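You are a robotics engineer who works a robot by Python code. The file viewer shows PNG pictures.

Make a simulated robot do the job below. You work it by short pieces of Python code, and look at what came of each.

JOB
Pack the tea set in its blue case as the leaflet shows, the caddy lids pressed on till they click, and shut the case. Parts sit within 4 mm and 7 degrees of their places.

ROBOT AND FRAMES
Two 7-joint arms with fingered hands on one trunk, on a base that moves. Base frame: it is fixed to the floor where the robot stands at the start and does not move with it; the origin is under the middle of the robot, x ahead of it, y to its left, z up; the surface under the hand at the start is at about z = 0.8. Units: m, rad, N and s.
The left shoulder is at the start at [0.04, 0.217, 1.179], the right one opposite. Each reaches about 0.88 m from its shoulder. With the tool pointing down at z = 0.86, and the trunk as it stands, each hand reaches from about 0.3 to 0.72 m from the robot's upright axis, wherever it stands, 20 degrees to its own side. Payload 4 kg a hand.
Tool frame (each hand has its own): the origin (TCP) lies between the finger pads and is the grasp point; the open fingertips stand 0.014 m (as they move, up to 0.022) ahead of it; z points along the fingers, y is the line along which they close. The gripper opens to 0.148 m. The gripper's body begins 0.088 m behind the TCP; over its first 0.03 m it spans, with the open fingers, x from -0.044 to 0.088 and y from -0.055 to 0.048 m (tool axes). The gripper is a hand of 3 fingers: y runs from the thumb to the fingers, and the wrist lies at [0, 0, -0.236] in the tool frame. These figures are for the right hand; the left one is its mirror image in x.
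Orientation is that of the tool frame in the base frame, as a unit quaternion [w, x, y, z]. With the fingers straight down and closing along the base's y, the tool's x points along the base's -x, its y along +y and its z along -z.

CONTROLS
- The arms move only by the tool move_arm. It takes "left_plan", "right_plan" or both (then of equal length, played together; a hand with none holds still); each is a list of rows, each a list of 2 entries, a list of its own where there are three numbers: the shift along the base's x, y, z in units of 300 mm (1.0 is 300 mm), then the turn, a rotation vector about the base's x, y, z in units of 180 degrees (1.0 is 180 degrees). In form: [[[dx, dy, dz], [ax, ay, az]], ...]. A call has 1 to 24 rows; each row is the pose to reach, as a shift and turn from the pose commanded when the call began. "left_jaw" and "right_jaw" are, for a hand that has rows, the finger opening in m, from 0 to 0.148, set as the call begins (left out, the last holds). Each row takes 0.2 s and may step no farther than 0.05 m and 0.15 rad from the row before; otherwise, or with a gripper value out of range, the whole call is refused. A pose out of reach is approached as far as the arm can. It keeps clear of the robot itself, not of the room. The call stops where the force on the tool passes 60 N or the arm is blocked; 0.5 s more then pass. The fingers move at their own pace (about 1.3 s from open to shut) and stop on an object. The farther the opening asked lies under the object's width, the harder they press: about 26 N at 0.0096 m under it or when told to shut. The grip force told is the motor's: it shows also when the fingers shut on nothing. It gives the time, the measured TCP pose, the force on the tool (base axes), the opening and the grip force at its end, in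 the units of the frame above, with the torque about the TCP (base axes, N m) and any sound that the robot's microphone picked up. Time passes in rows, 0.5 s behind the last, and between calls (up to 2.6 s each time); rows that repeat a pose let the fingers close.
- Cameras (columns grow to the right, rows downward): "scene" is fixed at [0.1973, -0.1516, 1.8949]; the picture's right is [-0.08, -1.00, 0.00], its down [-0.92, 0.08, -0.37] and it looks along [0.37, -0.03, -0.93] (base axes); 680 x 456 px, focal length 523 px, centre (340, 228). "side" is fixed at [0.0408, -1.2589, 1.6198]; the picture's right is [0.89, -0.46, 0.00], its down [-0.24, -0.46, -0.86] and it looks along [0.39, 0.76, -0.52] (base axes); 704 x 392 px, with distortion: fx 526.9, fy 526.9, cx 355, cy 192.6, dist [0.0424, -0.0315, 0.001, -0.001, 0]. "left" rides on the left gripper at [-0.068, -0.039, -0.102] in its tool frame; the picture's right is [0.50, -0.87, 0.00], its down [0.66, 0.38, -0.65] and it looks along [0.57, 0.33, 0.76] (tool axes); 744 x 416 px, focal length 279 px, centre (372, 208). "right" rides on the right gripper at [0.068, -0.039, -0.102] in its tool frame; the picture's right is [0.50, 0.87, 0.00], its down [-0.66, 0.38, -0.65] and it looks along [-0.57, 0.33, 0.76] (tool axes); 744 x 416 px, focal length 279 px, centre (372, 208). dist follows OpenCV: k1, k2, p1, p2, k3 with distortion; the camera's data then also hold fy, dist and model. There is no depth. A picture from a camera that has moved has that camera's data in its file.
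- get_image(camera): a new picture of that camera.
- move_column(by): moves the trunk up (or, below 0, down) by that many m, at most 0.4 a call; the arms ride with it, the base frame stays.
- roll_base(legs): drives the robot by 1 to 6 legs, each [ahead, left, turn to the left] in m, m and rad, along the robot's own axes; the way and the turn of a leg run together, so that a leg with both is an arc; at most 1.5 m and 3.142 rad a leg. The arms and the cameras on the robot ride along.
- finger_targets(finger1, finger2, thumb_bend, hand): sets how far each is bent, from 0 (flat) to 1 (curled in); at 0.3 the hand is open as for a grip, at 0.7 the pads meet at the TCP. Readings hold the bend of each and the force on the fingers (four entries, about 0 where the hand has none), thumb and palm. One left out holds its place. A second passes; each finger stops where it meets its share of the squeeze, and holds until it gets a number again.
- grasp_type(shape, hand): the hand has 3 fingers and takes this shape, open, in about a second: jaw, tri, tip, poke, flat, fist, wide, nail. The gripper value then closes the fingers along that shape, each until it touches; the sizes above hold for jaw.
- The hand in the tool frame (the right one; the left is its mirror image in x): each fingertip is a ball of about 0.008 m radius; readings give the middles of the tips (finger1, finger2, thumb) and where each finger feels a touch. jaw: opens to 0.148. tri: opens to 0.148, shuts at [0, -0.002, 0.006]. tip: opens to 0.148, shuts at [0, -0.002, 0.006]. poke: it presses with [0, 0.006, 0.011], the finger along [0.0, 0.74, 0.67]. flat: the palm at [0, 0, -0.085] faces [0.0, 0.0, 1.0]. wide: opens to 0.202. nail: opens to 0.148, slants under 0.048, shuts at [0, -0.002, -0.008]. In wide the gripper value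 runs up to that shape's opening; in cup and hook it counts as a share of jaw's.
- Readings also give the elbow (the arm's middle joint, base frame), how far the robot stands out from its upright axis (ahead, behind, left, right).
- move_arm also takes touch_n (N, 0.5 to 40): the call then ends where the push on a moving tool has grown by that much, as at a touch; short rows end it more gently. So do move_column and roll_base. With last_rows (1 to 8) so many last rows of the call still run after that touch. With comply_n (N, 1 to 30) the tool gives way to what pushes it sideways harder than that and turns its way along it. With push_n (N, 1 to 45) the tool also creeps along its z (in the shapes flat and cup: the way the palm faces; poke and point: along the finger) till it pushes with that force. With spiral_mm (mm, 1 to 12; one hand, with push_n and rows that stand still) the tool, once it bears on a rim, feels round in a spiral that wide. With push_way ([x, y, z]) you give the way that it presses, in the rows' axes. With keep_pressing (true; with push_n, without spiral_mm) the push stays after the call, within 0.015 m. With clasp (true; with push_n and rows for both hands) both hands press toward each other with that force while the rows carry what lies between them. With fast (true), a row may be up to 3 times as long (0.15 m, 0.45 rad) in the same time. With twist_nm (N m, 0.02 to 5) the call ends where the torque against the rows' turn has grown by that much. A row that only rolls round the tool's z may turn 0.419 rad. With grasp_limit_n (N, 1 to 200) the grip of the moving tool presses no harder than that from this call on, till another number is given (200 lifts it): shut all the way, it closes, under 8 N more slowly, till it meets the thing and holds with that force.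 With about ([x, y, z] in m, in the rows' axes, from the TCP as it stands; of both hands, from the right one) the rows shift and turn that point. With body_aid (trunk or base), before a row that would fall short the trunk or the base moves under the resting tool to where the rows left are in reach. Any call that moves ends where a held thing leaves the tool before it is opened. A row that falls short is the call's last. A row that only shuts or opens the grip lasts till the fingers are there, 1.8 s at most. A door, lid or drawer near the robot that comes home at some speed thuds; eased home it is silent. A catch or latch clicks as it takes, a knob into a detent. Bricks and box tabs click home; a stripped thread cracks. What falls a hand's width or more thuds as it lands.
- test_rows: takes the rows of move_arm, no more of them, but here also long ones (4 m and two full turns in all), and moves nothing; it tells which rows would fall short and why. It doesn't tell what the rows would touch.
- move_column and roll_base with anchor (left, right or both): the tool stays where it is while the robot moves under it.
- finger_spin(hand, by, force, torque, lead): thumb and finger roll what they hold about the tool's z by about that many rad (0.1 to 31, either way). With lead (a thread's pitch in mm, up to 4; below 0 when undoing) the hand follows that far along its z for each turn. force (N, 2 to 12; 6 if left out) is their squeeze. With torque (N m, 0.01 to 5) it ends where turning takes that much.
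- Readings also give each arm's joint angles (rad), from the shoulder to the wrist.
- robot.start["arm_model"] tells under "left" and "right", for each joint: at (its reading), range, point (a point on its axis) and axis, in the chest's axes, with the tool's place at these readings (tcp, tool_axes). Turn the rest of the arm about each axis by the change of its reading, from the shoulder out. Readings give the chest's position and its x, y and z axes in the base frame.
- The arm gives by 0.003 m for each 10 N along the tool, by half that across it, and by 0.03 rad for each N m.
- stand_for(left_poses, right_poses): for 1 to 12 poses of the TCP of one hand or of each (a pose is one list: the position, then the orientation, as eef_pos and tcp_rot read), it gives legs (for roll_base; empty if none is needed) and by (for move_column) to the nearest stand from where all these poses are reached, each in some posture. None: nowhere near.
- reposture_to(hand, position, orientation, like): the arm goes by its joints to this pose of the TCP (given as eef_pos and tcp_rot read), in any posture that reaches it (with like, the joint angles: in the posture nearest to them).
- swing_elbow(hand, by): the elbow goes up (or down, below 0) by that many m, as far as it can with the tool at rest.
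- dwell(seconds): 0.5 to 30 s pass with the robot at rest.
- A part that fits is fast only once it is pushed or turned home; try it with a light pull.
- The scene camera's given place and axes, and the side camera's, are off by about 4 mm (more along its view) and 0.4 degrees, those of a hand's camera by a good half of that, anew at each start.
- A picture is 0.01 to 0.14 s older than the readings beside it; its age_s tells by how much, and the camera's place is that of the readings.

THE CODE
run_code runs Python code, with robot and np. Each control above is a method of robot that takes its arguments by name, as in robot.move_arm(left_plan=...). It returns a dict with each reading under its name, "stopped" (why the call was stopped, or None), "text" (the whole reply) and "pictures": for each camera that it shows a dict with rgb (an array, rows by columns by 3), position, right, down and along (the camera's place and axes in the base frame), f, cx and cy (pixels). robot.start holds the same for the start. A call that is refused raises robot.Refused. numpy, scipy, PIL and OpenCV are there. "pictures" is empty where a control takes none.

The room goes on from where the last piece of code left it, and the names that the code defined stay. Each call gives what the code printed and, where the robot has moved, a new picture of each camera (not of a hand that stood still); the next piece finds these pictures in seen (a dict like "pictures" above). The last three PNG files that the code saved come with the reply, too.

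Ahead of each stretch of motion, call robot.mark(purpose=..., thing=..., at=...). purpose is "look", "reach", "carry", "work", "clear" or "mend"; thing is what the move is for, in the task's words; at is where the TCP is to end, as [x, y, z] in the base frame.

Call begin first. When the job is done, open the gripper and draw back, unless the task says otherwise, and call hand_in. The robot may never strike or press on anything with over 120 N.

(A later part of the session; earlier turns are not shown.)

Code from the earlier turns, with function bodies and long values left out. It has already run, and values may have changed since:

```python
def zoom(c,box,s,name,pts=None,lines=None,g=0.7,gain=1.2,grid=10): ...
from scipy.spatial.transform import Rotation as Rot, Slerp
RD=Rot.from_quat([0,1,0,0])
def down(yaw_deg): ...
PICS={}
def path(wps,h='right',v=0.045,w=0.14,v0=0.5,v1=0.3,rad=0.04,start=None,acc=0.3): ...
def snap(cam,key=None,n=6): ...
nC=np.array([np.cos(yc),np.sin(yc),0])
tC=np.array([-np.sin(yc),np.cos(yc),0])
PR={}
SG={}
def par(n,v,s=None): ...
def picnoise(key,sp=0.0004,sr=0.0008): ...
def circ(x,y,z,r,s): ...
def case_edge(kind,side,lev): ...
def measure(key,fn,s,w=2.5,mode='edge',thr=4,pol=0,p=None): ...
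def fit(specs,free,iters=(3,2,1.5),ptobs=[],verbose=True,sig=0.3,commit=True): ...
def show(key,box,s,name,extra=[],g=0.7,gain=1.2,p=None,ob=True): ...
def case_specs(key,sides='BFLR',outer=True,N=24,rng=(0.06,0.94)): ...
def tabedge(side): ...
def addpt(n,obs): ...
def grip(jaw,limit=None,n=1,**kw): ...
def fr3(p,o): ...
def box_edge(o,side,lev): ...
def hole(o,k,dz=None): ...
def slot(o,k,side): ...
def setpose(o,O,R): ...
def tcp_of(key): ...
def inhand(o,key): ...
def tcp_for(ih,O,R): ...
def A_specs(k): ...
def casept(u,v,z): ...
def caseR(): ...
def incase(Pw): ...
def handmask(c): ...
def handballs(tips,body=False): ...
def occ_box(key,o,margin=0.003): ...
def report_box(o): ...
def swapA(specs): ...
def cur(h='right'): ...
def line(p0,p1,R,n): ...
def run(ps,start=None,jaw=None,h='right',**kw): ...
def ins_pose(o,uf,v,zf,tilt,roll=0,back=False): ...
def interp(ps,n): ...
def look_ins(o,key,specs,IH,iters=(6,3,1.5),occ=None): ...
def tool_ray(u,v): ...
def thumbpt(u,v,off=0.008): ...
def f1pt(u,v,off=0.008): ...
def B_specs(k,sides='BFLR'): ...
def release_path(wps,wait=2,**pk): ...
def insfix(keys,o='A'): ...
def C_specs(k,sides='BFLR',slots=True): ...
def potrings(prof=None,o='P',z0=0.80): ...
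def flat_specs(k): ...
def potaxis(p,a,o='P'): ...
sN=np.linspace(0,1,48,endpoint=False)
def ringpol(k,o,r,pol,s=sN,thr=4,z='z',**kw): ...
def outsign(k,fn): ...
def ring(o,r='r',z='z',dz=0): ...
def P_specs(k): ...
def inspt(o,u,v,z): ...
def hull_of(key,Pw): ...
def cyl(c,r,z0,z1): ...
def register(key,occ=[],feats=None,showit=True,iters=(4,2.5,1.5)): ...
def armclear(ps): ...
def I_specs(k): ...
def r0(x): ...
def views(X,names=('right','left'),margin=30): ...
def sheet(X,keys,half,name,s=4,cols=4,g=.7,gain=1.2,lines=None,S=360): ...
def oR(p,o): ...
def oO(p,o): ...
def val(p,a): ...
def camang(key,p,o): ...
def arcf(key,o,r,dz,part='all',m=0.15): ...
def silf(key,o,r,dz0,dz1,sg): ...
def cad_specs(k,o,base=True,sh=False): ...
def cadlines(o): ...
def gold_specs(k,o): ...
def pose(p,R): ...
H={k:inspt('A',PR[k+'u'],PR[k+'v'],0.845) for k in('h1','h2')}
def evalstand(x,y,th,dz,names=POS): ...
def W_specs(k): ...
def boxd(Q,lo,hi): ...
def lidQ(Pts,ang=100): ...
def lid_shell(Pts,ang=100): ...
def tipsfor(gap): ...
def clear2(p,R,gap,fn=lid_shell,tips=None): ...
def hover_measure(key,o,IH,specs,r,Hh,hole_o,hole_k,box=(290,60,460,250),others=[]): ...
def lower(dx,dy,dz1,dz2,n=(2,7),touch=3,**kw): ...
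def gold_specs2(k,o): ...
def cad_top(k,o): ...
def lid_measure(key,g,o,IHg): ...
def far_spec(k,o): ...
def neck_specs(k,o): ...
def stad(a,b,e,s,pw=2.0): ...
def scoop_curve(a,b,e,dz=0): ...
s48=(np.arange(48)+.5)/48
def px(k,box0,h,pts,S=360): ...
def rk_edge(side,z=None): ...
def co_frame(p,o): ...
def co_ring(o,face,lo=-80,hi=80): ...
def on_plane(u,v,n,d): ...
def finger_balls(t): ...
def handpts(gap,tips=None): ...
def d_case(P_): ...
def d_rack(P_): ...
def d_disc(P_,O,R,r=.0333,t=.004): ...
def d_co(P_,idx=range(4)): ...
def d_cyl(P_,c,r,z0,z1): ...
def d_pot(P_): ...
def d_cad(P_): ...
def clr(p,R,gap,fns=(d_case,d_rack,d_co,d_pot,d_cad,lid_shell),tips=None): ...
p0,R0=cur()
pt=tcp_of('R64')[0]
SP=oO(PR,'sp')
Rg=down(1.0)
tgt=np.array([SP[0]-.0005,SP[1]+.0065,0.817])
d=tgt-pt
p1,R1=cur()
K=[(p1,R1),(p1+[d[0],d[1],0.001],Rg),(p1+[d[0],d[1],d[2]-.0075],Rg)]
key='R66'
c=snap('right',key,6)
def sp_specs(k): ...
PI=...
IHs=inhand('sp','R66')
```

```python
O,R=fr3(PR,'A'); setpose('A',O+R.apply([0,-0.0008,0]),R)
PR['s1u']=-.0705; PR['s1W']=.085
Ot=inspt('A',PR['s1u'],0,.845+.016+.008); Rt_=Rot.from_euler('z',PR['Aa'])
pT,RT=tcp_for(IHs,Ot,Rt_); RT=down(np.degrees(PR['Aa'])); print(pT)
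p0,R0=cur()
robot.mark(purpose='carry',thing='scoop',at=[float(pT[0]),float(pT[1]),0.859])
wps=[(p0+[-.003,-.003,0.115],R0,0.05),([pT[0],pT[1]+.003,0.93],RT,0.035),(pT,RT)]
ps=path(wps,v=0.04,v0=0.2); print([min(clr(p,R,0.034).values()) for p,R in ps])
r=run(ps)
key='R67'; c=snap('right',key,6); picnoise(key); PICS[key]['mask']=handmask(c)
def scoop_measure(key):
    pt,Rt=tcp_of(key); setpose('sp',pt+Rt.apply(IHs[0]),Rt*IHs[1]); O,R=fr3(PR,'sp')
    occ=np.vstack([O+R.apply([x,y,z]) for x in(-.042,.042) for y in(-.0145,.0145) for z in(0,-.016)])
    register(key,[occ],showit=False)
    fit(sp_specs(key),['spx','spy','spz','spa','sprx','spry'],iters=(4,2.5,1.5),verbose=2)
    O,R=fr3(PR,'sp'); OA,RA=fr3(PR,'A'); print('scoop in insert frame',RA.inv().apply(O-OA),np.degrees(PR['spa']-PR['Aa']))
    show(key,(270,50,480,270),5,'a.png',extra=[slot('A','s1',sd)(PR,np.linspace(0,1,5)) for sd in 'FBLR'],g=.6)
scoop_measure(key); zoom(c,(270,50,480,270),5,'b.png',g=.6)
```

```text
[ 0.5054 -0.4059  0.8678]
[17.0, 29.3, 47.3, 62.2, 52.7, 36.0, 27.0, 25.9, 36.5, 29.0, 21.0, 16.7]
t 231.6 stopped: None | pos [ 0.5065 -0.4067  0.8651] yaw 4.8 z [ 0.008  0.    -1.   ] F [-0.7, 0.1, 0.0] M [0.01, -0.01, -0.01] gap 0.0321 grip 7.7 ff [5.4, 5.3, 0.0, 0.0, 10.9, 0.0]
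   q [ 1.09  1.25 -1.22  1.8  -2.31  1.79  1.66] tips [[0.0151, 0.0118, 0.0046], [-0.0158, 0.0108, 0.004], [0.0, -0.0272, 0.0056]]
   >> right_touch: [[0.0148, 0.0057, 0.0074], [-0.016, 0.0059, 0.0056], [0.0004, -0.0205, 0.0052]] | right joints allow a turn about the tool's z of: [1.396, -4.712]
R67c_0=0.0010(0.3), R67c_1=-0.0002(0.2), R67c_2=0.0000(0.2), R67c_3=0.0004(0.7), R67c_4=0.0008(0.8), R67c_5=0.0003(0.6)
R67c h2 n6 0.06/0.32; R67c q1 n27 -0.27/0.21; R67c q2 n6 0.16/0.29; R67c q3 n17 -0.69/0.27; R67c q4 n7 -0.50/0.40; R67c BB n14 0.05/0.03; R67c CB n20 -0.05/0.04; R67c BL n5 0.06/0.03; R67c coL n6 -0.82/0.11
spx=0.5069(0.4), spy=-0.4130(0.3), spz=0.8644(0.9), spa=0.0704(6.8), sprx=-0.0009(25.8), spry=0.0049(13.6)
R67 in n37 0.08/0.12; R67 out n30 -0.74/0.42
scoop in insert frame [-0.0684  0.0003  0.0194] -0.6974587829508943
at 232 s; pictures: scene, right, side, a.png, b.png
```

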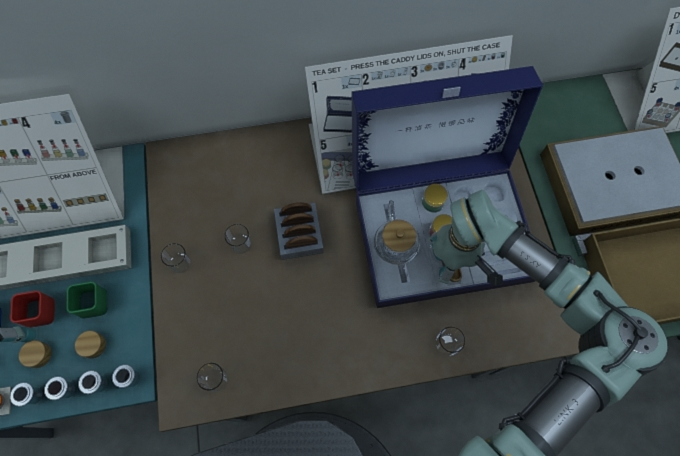

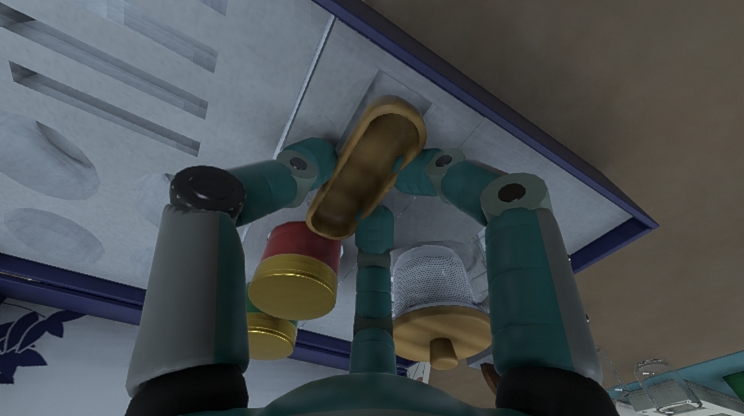

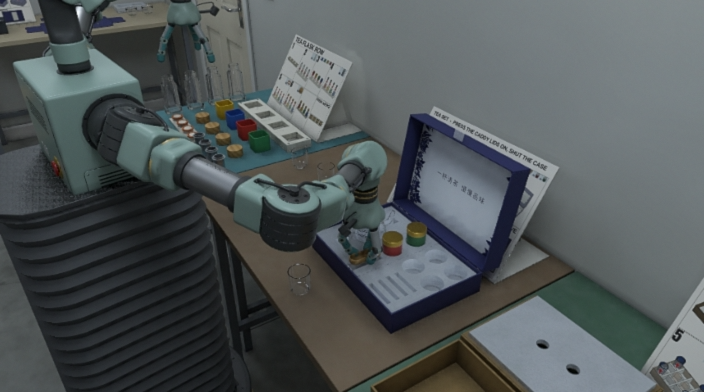

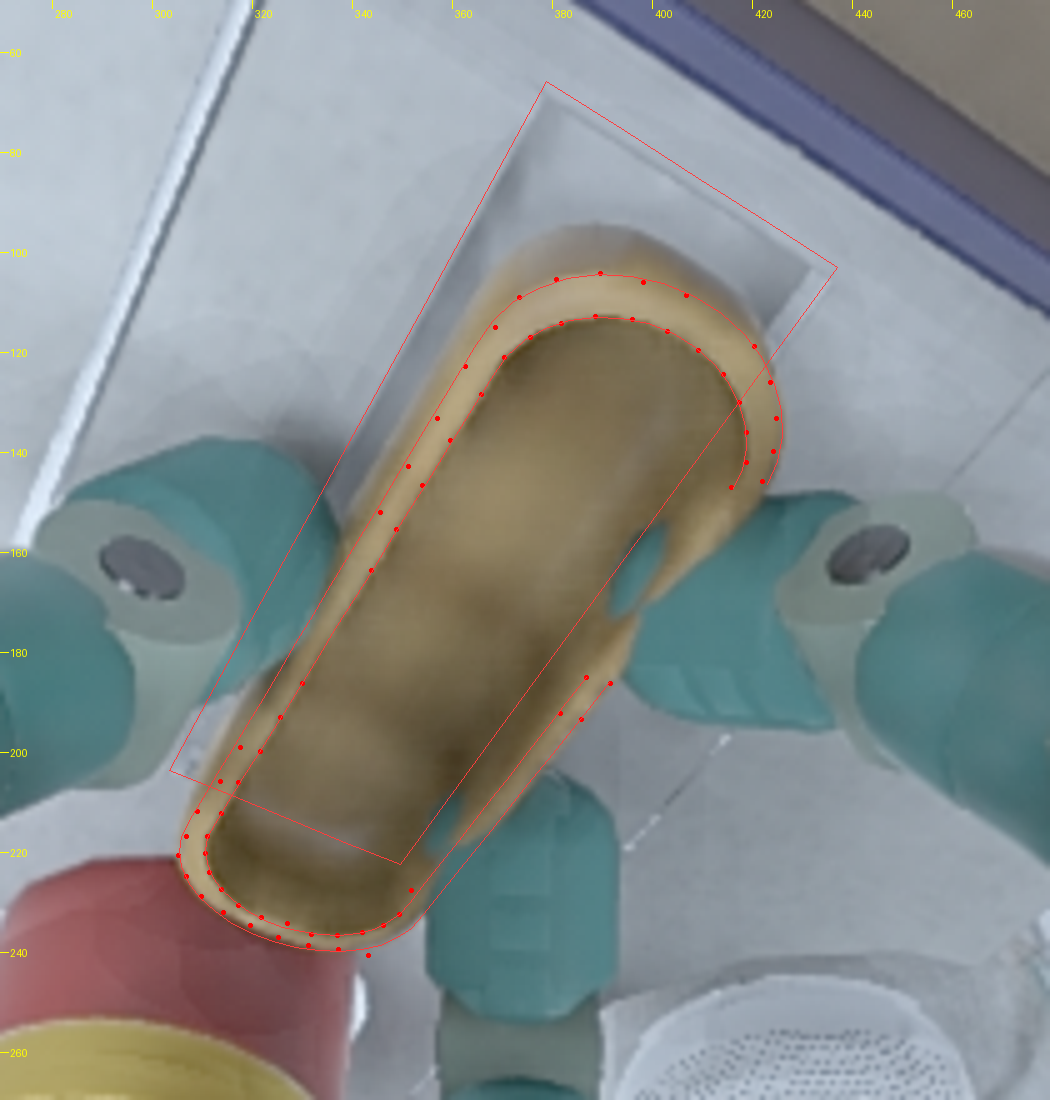

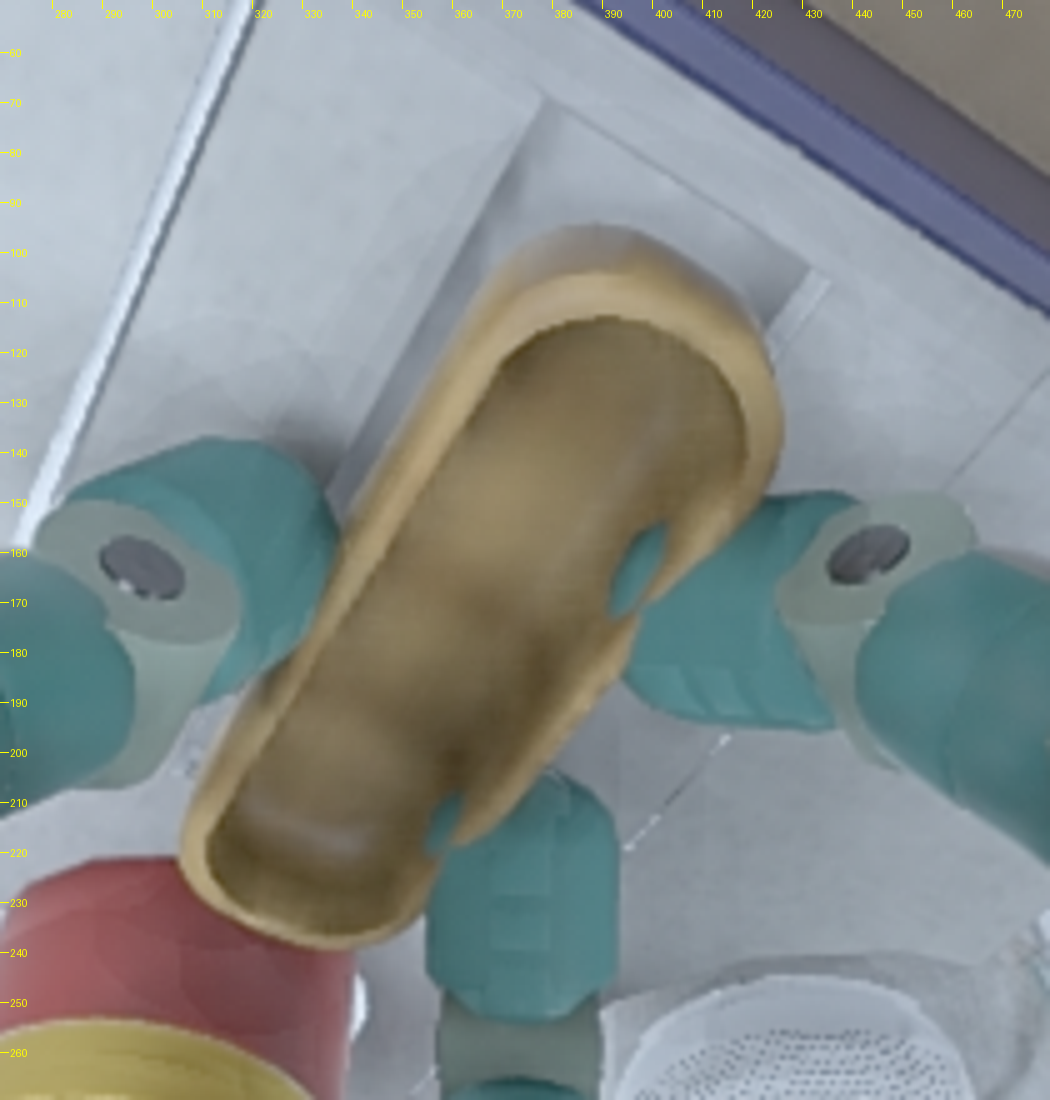

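```python
PR['s1u']=-.070; PR['s1W']=.084; PR['s1v']=-.0003; PR['s1L']=.030
PICS['R60c']['mask']=handmask(PICS['R60c'])
sp=[(k,'s'+sd,slot('A','s1',sd),np.linspace(.05,.95,24),dict(thr=1.2,sig=.5)) for k,sds in (('R67c','FRL'),('R60c','BRL'),('R59c','BRL'),('R47c','BRL')) for sd in sds]
fit(sp,['s1u','s1v','s1W','s1L'],iters=(2.5,1.5,1.2),verbose=2)
show('R67c',(270,50,480,270),5,'a.png',g=.6); show('R60c',(360,0,520,130),6,'b.png',g=.6)
```

```text
s1u=-0.0703(0.1), s1v=-0.0008(0.0), s1W=0.0841(0.1), s1L=0.0282(0.1)
R67c sF n19 -0.08/0.12; R67c sR n13 0.41/0.11; R60c sB n24 -0.31/0.14; R60c sR n10 -0.51/0.06; R60c sL n15 -0.49/0.04; R59c sB n24 0.25/0.11; R59c sR n10 -0.06/0.08; R59c sL n15 0.01/0.04; R47c sB n24 0.13/0.09; R47c sR n8 0.10/0.05; R47c sL n13 0.61/0.11
at 232 s; pictures: a.png, b.png
```

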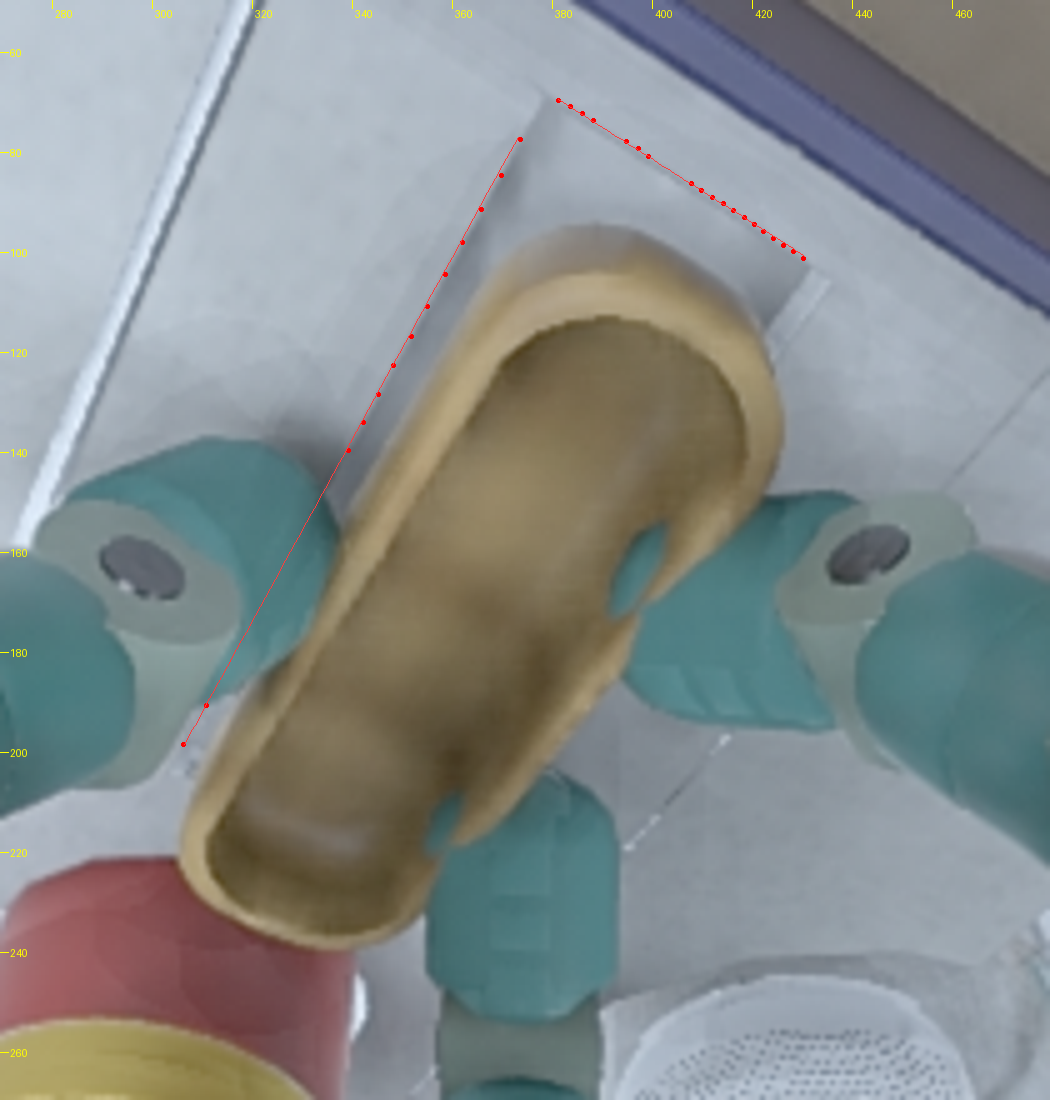

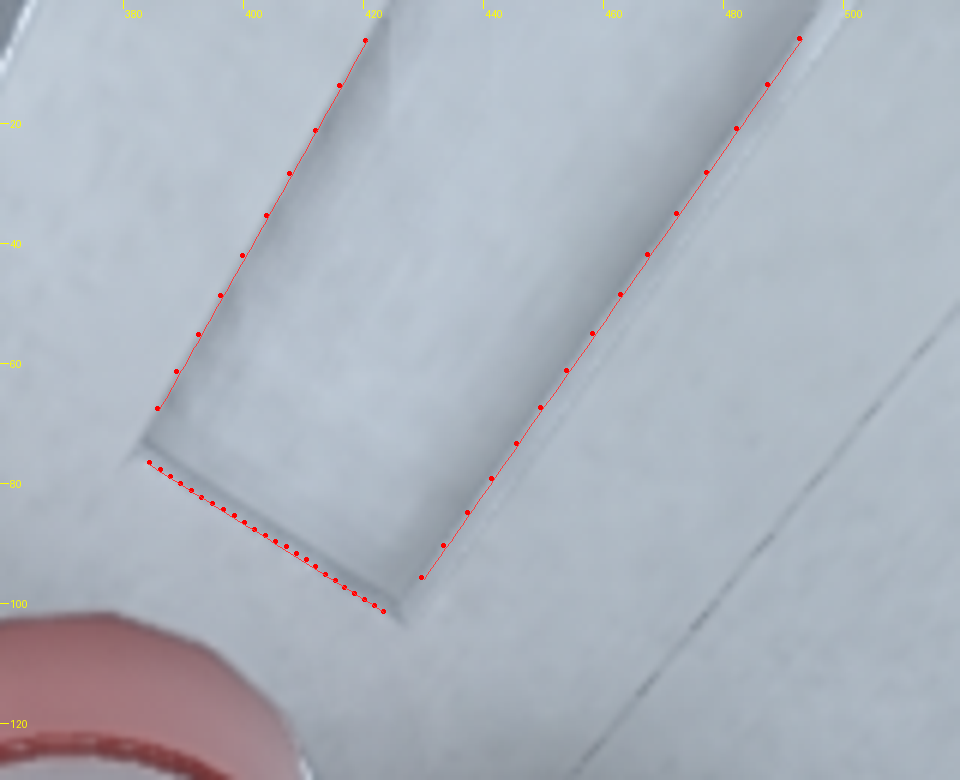

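```python
PR['s1v']=0; PR['s1L']=.030
p0,R0=cur(); R1=Rot.from_euler('z',0.6,degrees=True)*R0; d=nC*-.0019+tC*-.0002
r=run(interp([(p0,R0),(p0+d+[0,0,-.002],R1),(p0+d+[0,0,-.011],R1)],[1,4]),touch_n=3)
print(cur()[0]-p0)
key='R68'; c=snap('right',key,6); picnoise(key); PICS[key]['mask']=handmask(c); scoop_measure(key)
```

```text
t 233.2 stopped: stopped in row 5 (right hand): the force on the tool changed by as much as was asked; the commanded pose now lies on the row's line, as far along as the tool got | pos [ 0.5039 -0.4069  0.8598] yaw 5.3 z [ 0.006  0.    -1.   ] F [0.0, -1.4, 1.1] M [-0.03, -0.02, 0.02] gap 0.0326 grip 7.9 ff [5.6, 5.2, 0.0, 0.1, 12.1, 0.0]
   q [ 1.07  1.25 -1.22  1.8  -2.31  1.78  1.66] tips [[0.0151, 0.0118, 0.0046], [-0.0158, 0.0108, 0.004], [0.0003, -0.0267, 0.0054]]
   >> right_touch: [[0.0149, 0.0059, 0.0069], [-0.0156, 0.0062, 0.006], [0.0, -0.0222, 0.0069]] | right joints allow a turn about the tool's z of: [1.396, -4.712] | stopped in row 5 (right hand): the force on the tool changed by as much as was asked; the commanded pose now lies on the row's line, as far along as the tool got
[-0.0026 -0.0002 -0.0053]
R68c_0=-0.0011(0.2), R68c_1=0.0001(0.2), R68c_2=0.0001(0.2), R68c_3=0.0005(0.6), R68c_4=-0.0011(0.8), R68c_5=-0.0012(0.6)
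R68c h2 n6 -0.02/0.18; R68c q1 n20 -0.22/0.20; R68c q2 n7 -0.16/0.27; R68c q3 n17 -0.59/0.35; R68c q4 n8 -0.71/0.29; R68c BB n14 0.07/0.03; R68c CB n18 -0.04/0.03; R68c BL n5 0.21/0.01; R68c coL n6 -0.70/0.04
spx=0.5049(0.4), spy=-0.4128(0.3), spz=0.8586(0.9), spa=0.0768(5.3), sprx=0.1397(32.9), spry=0.0043(15.2)
R68 in n33 0.08/0.12; R68 out n22 -0.49/0.25
scoop in insert frame [-0.0704  0.0007  0.0136] -0.3298070719832768
at 233 s; pictures: scene, right, side, a.png
```

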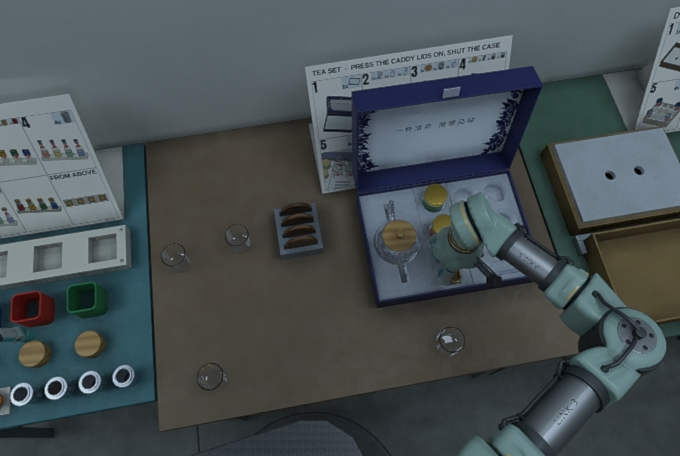

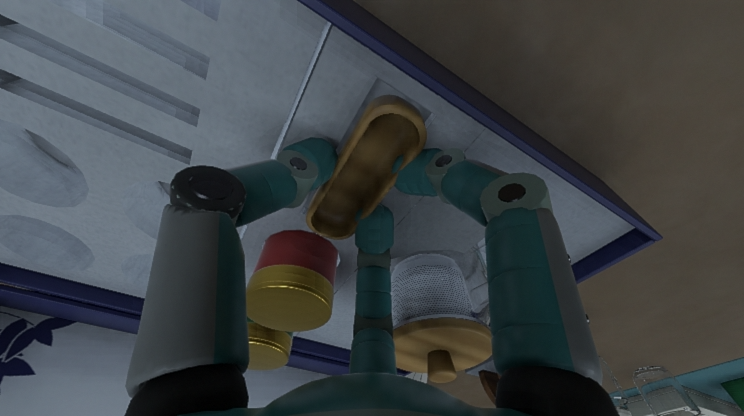

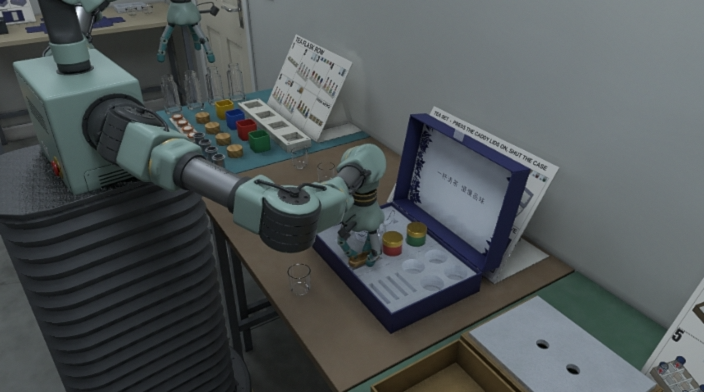

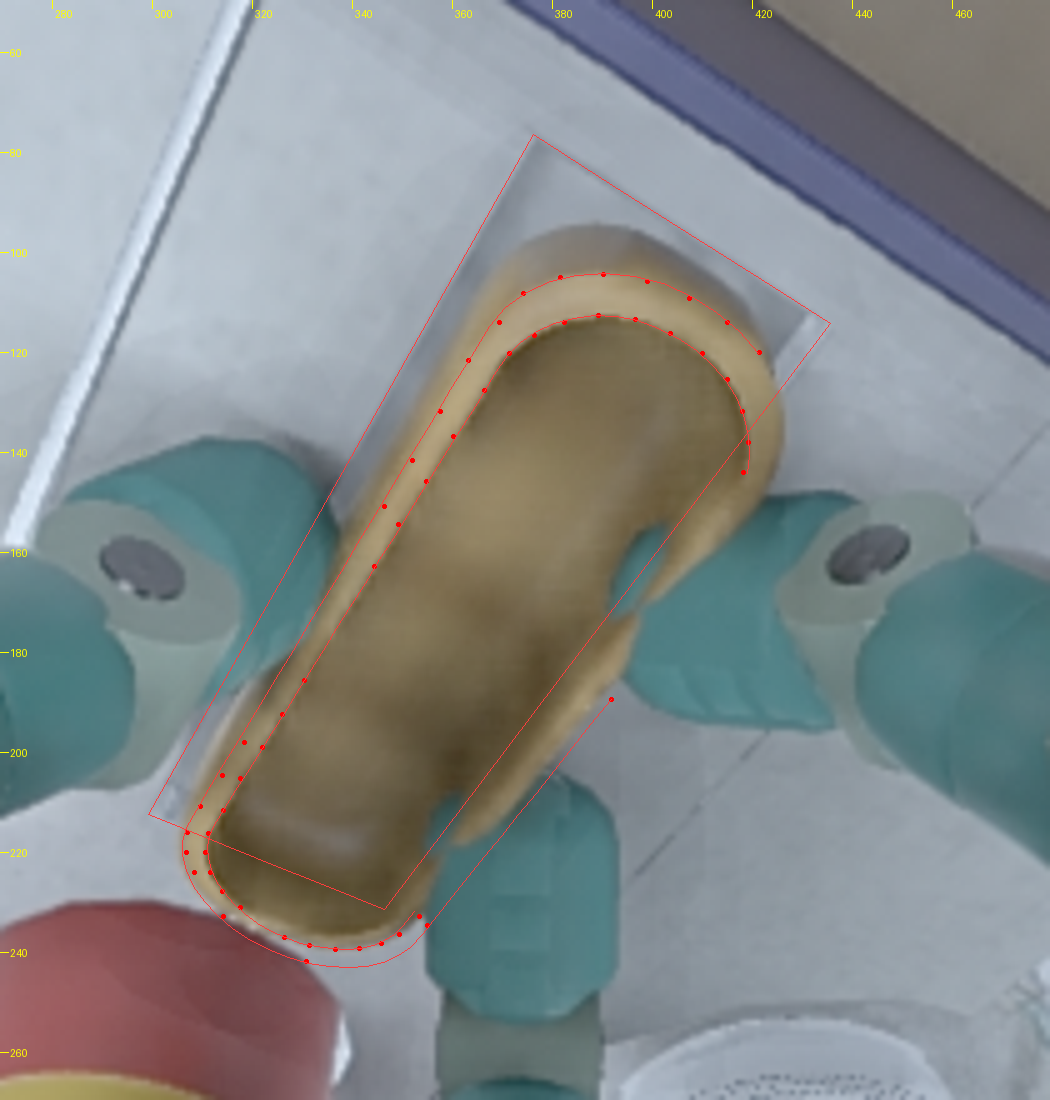

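```python
print({k:round(v,4) for k,v in PR.items() if k[:2] in('k1','k2','k3','k4') or k.startswith('kr') or k.startswith('kz') or k.startswith('cup')})
ims=[]
sheet([0.3507,-0.3903,0.83],['R37','R38','R41','R42','D57','S57'],0.05,'a.png',cols=6,S=250)
sheet([0.6095,0.0291,0.83],['R45','R46','R62','R63','R64','D45'],0.05,'b.png',cols=6,S=250)
def d_cups(P_,qs): return np.min([d_cyl(P_,H[q],.0252,.84,.8715) for q in qs]+[np.ones(len(P_))],0)
for q,placed in (('q2',[]),('q1',['q2']),('q4',['q1','q2']),('q3',['q1','q2','q4'])):
    def d_cp(P_): return d_cups(P_,placed)
    for yw in(20,28,35,42,50):
        print(q,yw,clr(np.r_[H[q][:2],0.869],down(yw),0.060,fns=(d_case,d_cad,lid_shell,d_cp)))
```

```text
{'k1x': np.float64(0.3226), 'k1y': np.float64(0.0846), 'k1z': np.float64(0.8564), 'k1r': np.float64(0.0246), 'k2x': np.float64(0.5763), 'k2y': np.float64(0.1615), 'k2z': np.float64(0.8561), 'k2r': np.float64(0.0246), 'k3x': np.float64(0.6095), 'k3y': np.float64(0.0291), 'k3z': np.float64(0.8557), 'k3r': np.float64(0.0245), 'k4x': np.float64(0.3507), 'k4y': np.float64(-0.3903), 'k4z': np.float64(0.8554), 'k4r': np.float64(0.0245)}
q2 20 {'d_case': 6.1, 'd_cad': 20.6, 'lid_shell': 8.6, 'd_cp': 980.0}
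q2 28 {'d_case': 9.5, 'd_cad': 14.3, 'lid_shell': 12.4, 'd_cp': 980.0}
q2 35 {'d_case': 12.5, 'd_cad': 9.1, 'lid_shell': 15.5, 'd_cp': 980.0}
q2 42 {'d_case': 9.1, 'd_cad': 4.3, 'lid_shell': 11.8, 'd_cp': 980.0}
q2 50 {'d_case': 5.8, 'd_cad': -0.3, 'lid_shell': 8.1, 'd_cp': 980.0}
q1 20 {'d_case': 0.4, 'd_cad': 78.8, 'lid_shell': 8.3, 'd_cp': 14.0}
q1 28 {'d_case': 0.7, 'd_cad': 71.5, 'lid_shell': 12.1, 'd_cp': 8.4}
q1 35 {'d_case': 1.4, 'd_cad': 65.8, 'lid_shell': 12.6, 'd_cp': 3.7}
q1 42 {'d_case': 2.7, 'd_cad': 61.0, 'lid_shell': 5.2, 'd_cp': -0.5}
q1 50 {'d_case': 5.1, 'd_cad': 56.8, 'lid_shell': -2.9, 'd_cp': -4.2}
q4 20 {'d_case': 58.6, 'd_cad': 17.1, 'lid_shell': 74.1, 'd_cp': 14.8}
q4 28 {'d_case': 60.5, 'd_cad': 16.4, 'lid_shell': 78.5, 'd_cp': 20.6}
q4 35 {'d_case': 62.7, 'd_cad': 11.1, 'lid_shell': 82.0, 'd_cp': 21.7}
q4 42 {'d_case': 65.4, 'd_cad': 6.1, 'lid_shell': 77.8, 'd_cp': 19.8}
q4 50 {'d_case': 69.2, 'd_cad': 1.1, 'lid_shell': 73.5, 'd_cp': 14.1}
q3 20 {'d_case': 0.4, 'd_cad': 71.8, 'lid_shell': 73.8, 'd_cp': 14.1}
q3 28 {'d_case': 0.6, 'd_cad': 68.3, 'lid_shell': 78.2, 'd_cp': 8.5}
q3 35 {'d_case': 1.3, 'd_cad': 66.7, 'lid_shell': 77.4, 'd_cp': 3.9}
q3 42 {'d_case': 2.7, 'd_cad': 62.0, 'lid_shell': 70.7, 'd_cp': -0.3}
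q3 50 {'d_case': 5.0, 'd_cad': 57.5, 'lid_shell': 64.0, 'd_cp': -4.0}
at 233 s; pictures: a.png, b.png
```

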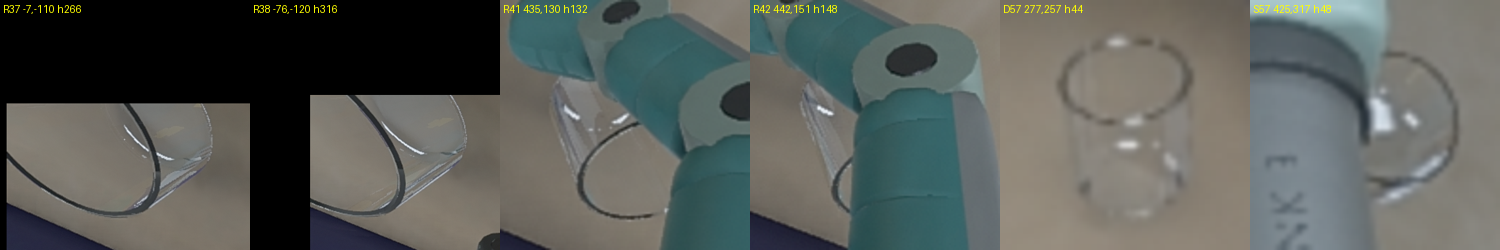

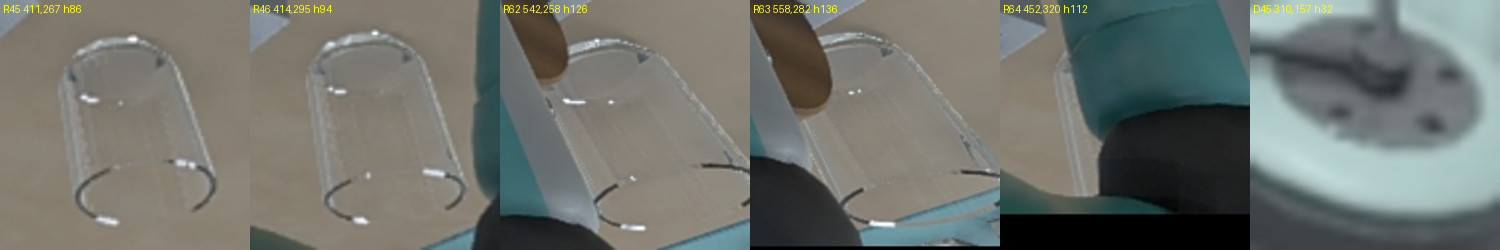

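```python
Rk=down(30); G=oO(PR,'k4')
p0,R0=cur()
robot.mark(purpose='reach',thing='cup',at=[float(G[0]),float(G[1]),0.8555])
wps=[(p0+[0,0,0.05],R0,0.025),([G[0]+.01,G[1],0.912],Rk,0.025),([G[0],G[1],0.882],Rk)]
ps=[(p0+[0,0,0.001],R0),(p0+[0,0,0.002],R0)]+path(wps,v0=0.3,start=(p0+[0,0,0.002],R0))
print([min(clr(p,R,0.066).values()) for p,R in ps])
r=run(ps,jaw=0.066)
for o in('k1','k2','k3','k4'):
    for a in('rx','ry'): par(o+a,0,.03)
    par(o+'a',0)
def cup_specs(k,o): return [(k,o+'rim',ring(o),sN,dict(thr=3,mode='dark'))]
key='R69'; c=snap('right',key,6); picnoise(key); PICS[key]['mask']=handmask(c)
fit(cup_specs(key,'k4'),['k4x','k4y'],iters=(5,3,2),verbose=2); show(key,(250,40,500,260),4,'a.png'); print(tcp_of(key)[0],G)
snap('scene','S69',6); snap('side','D69',6); zoom(PICS['S69'],(400,210,500,310),10,'b.png',grid=20); zoom(PICS['D69'],(320,220,420,300),10,'c.png',grid=20)
```

```text
[4.7, 5.0, 12.5, 25.6, 43.5, 42.7, 60.5, 69.3, 69.2]
t 235.5 stopped: None | pos [ 0.3492 -0.3896  0.8831] yaw 30.0 z [-0.001 -0.002 -1.   ] F [-0.3, -0.9, -0.7] M [0.0, 0.0, 0.02] gap 0.0667 grip 0.0 ff [0.0, 0.0, 0.0, 0.0, 0.1, 0.1]
   q [ 0.99  1.54 -1.26  2.39 -2.29  1.68  1.6 ] tips [[0.0343, 0.0217, 0.0058], [-0.0354, 0.0213, 0.0065], [0.0004, -0.0412, 0.0065]]
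   >> right joints allow a turn about the tool's z of: [1.396, -4.538]
k4x=0.3513(0.1), k4y=-0.3892(0.2)
R69 k4rim n47 -0.34/0.58
[ 0.3511 -0.3882  0.8819] [ 0.3507 -0.3903  0.8554]
at 236 s; pictures: scene, right, side, a.png, b.png, c.png
```

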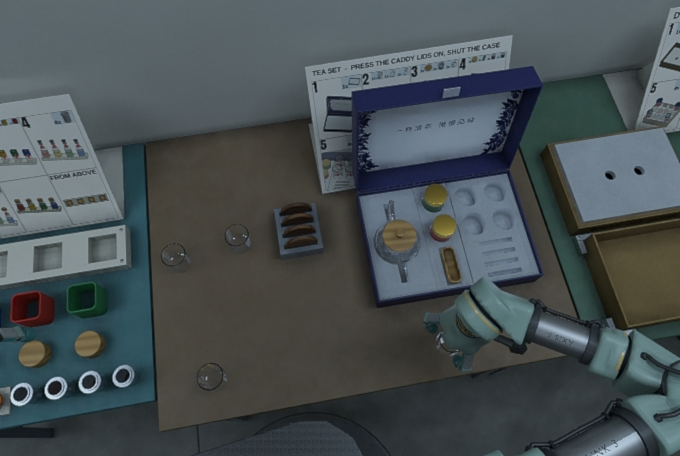

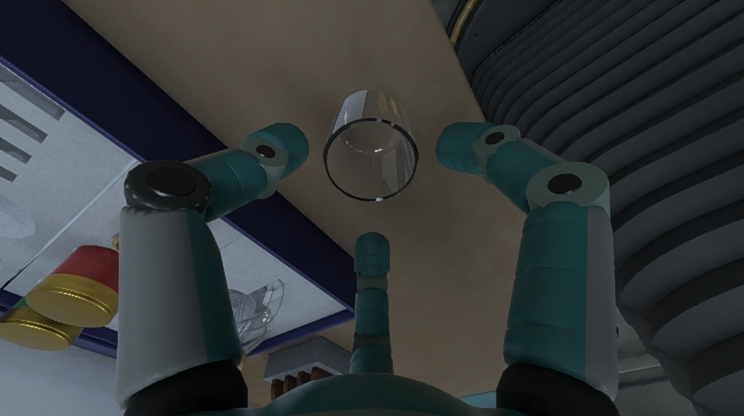

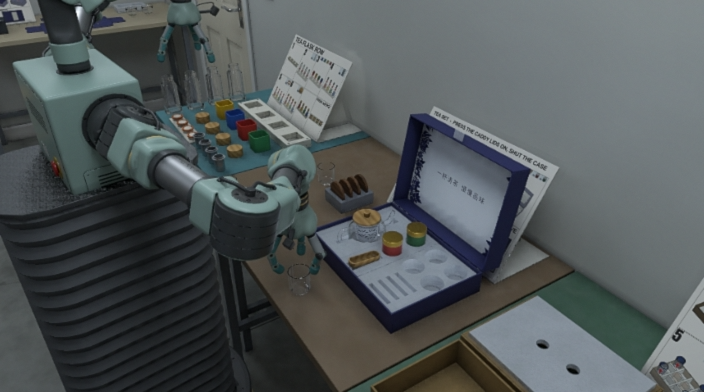

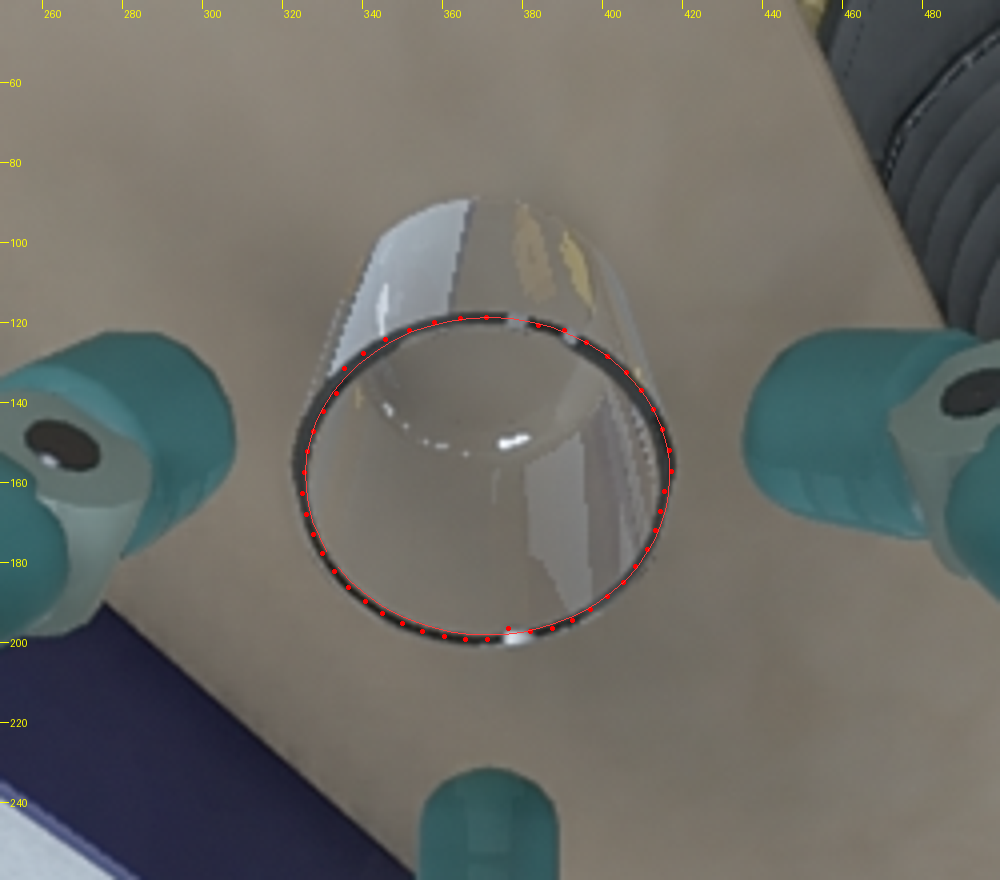

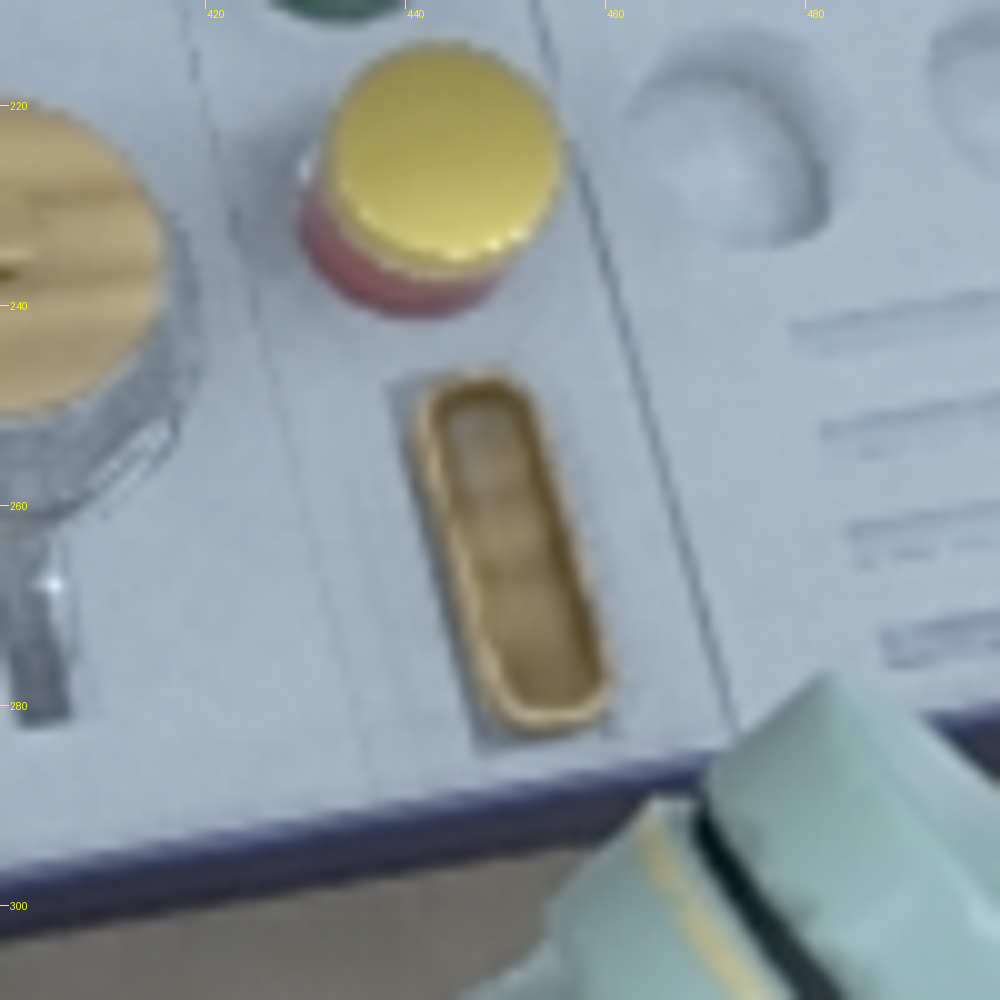

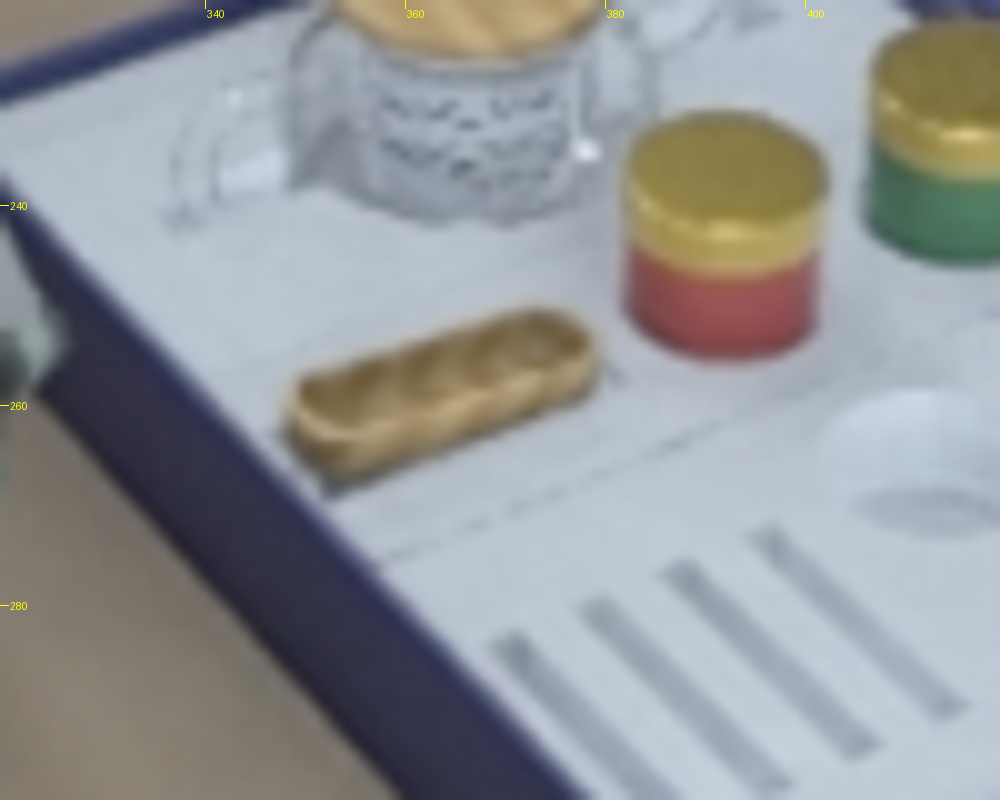

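```python
for k in('S69','D69'): PICS[k]['mask']=np.zeros(PICS[k]['rgb'].shape[:2],bool)
setpose('sp',inspt('A',-.0703,0,.856),Rot.from_euler('z',PR['Aa']))
fit([(k,'rim',scoop_curve('spA','spB','spE'),s48,dict(thr=1.5,mode='bright')) for k in('S69','D69')]+[('S69','in',scoop_curve('spAi','spBi','spEi'),s48,dict(thr=2,pol=PI))],['spx','spy','spz','spa','sprx','spry'],iters=(2,1.5,1),verbose=2)
OA,RA=fr3(PR,'A'); print(RA.inv().apply(oO(PR,'sp')-OA),np.degrees(PR['spa']-PR['Aa']))
show('D69',(330,235,400,285),14,'b.png')
par('kro',.0256); par('kri',.0238)
def cup_specs(k,o): return [(k,o+'ro',arcf(k,o,'kro',0.0003),sN,dict(thr=3,pol=1)),(k,o+'ri',arcf(k,o,'kri',0.0003),sN,dict(thr=3,pol=-1))]
PR['k4z']=.856
fit(cup_specs('R69','k4')+[(k,'rim',ring('k4'),sN,dict(thr=3,mode='dark')) for k in('D57','S45','R37','R41')],['k4x','k4y','k4z','kro','kri'],iters=(2.5,1.5,1.2),verbose=2); show('R69',(300,80,440,220),7,'a.png')
```

```text
spx=0.5040(0.4), spy=-0.4147(0.3), spz=0.8583(0.5), spa=0.0639(13.5), sprx=0.0991(41.3), spry=0.0661(15.3)
S69 rim n45 0.44/0.27; D69 rim n48 0.24/0.14; S69 in n48 -0.12/0.26
[-0.0714 -0.0012  0.0133] -1.0695128968756404
k4x=0.3517(0.1), k4y=-0.3892(0.1), k4z=0.8557(0.1), kro=0.0255(0.1), kri=0.0240(0.1)
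R69 k4ro n43 -0.07/0.36; R69 k4ri n40 0.03/0.51; D57 rim n44 0.14/0.37; S45 rim n42 0.17/0.33; R37 rim n20 0.02/0.31; R41 rim n10 1.02/0.21
at 236 s; pictures: b.png, a.png
```

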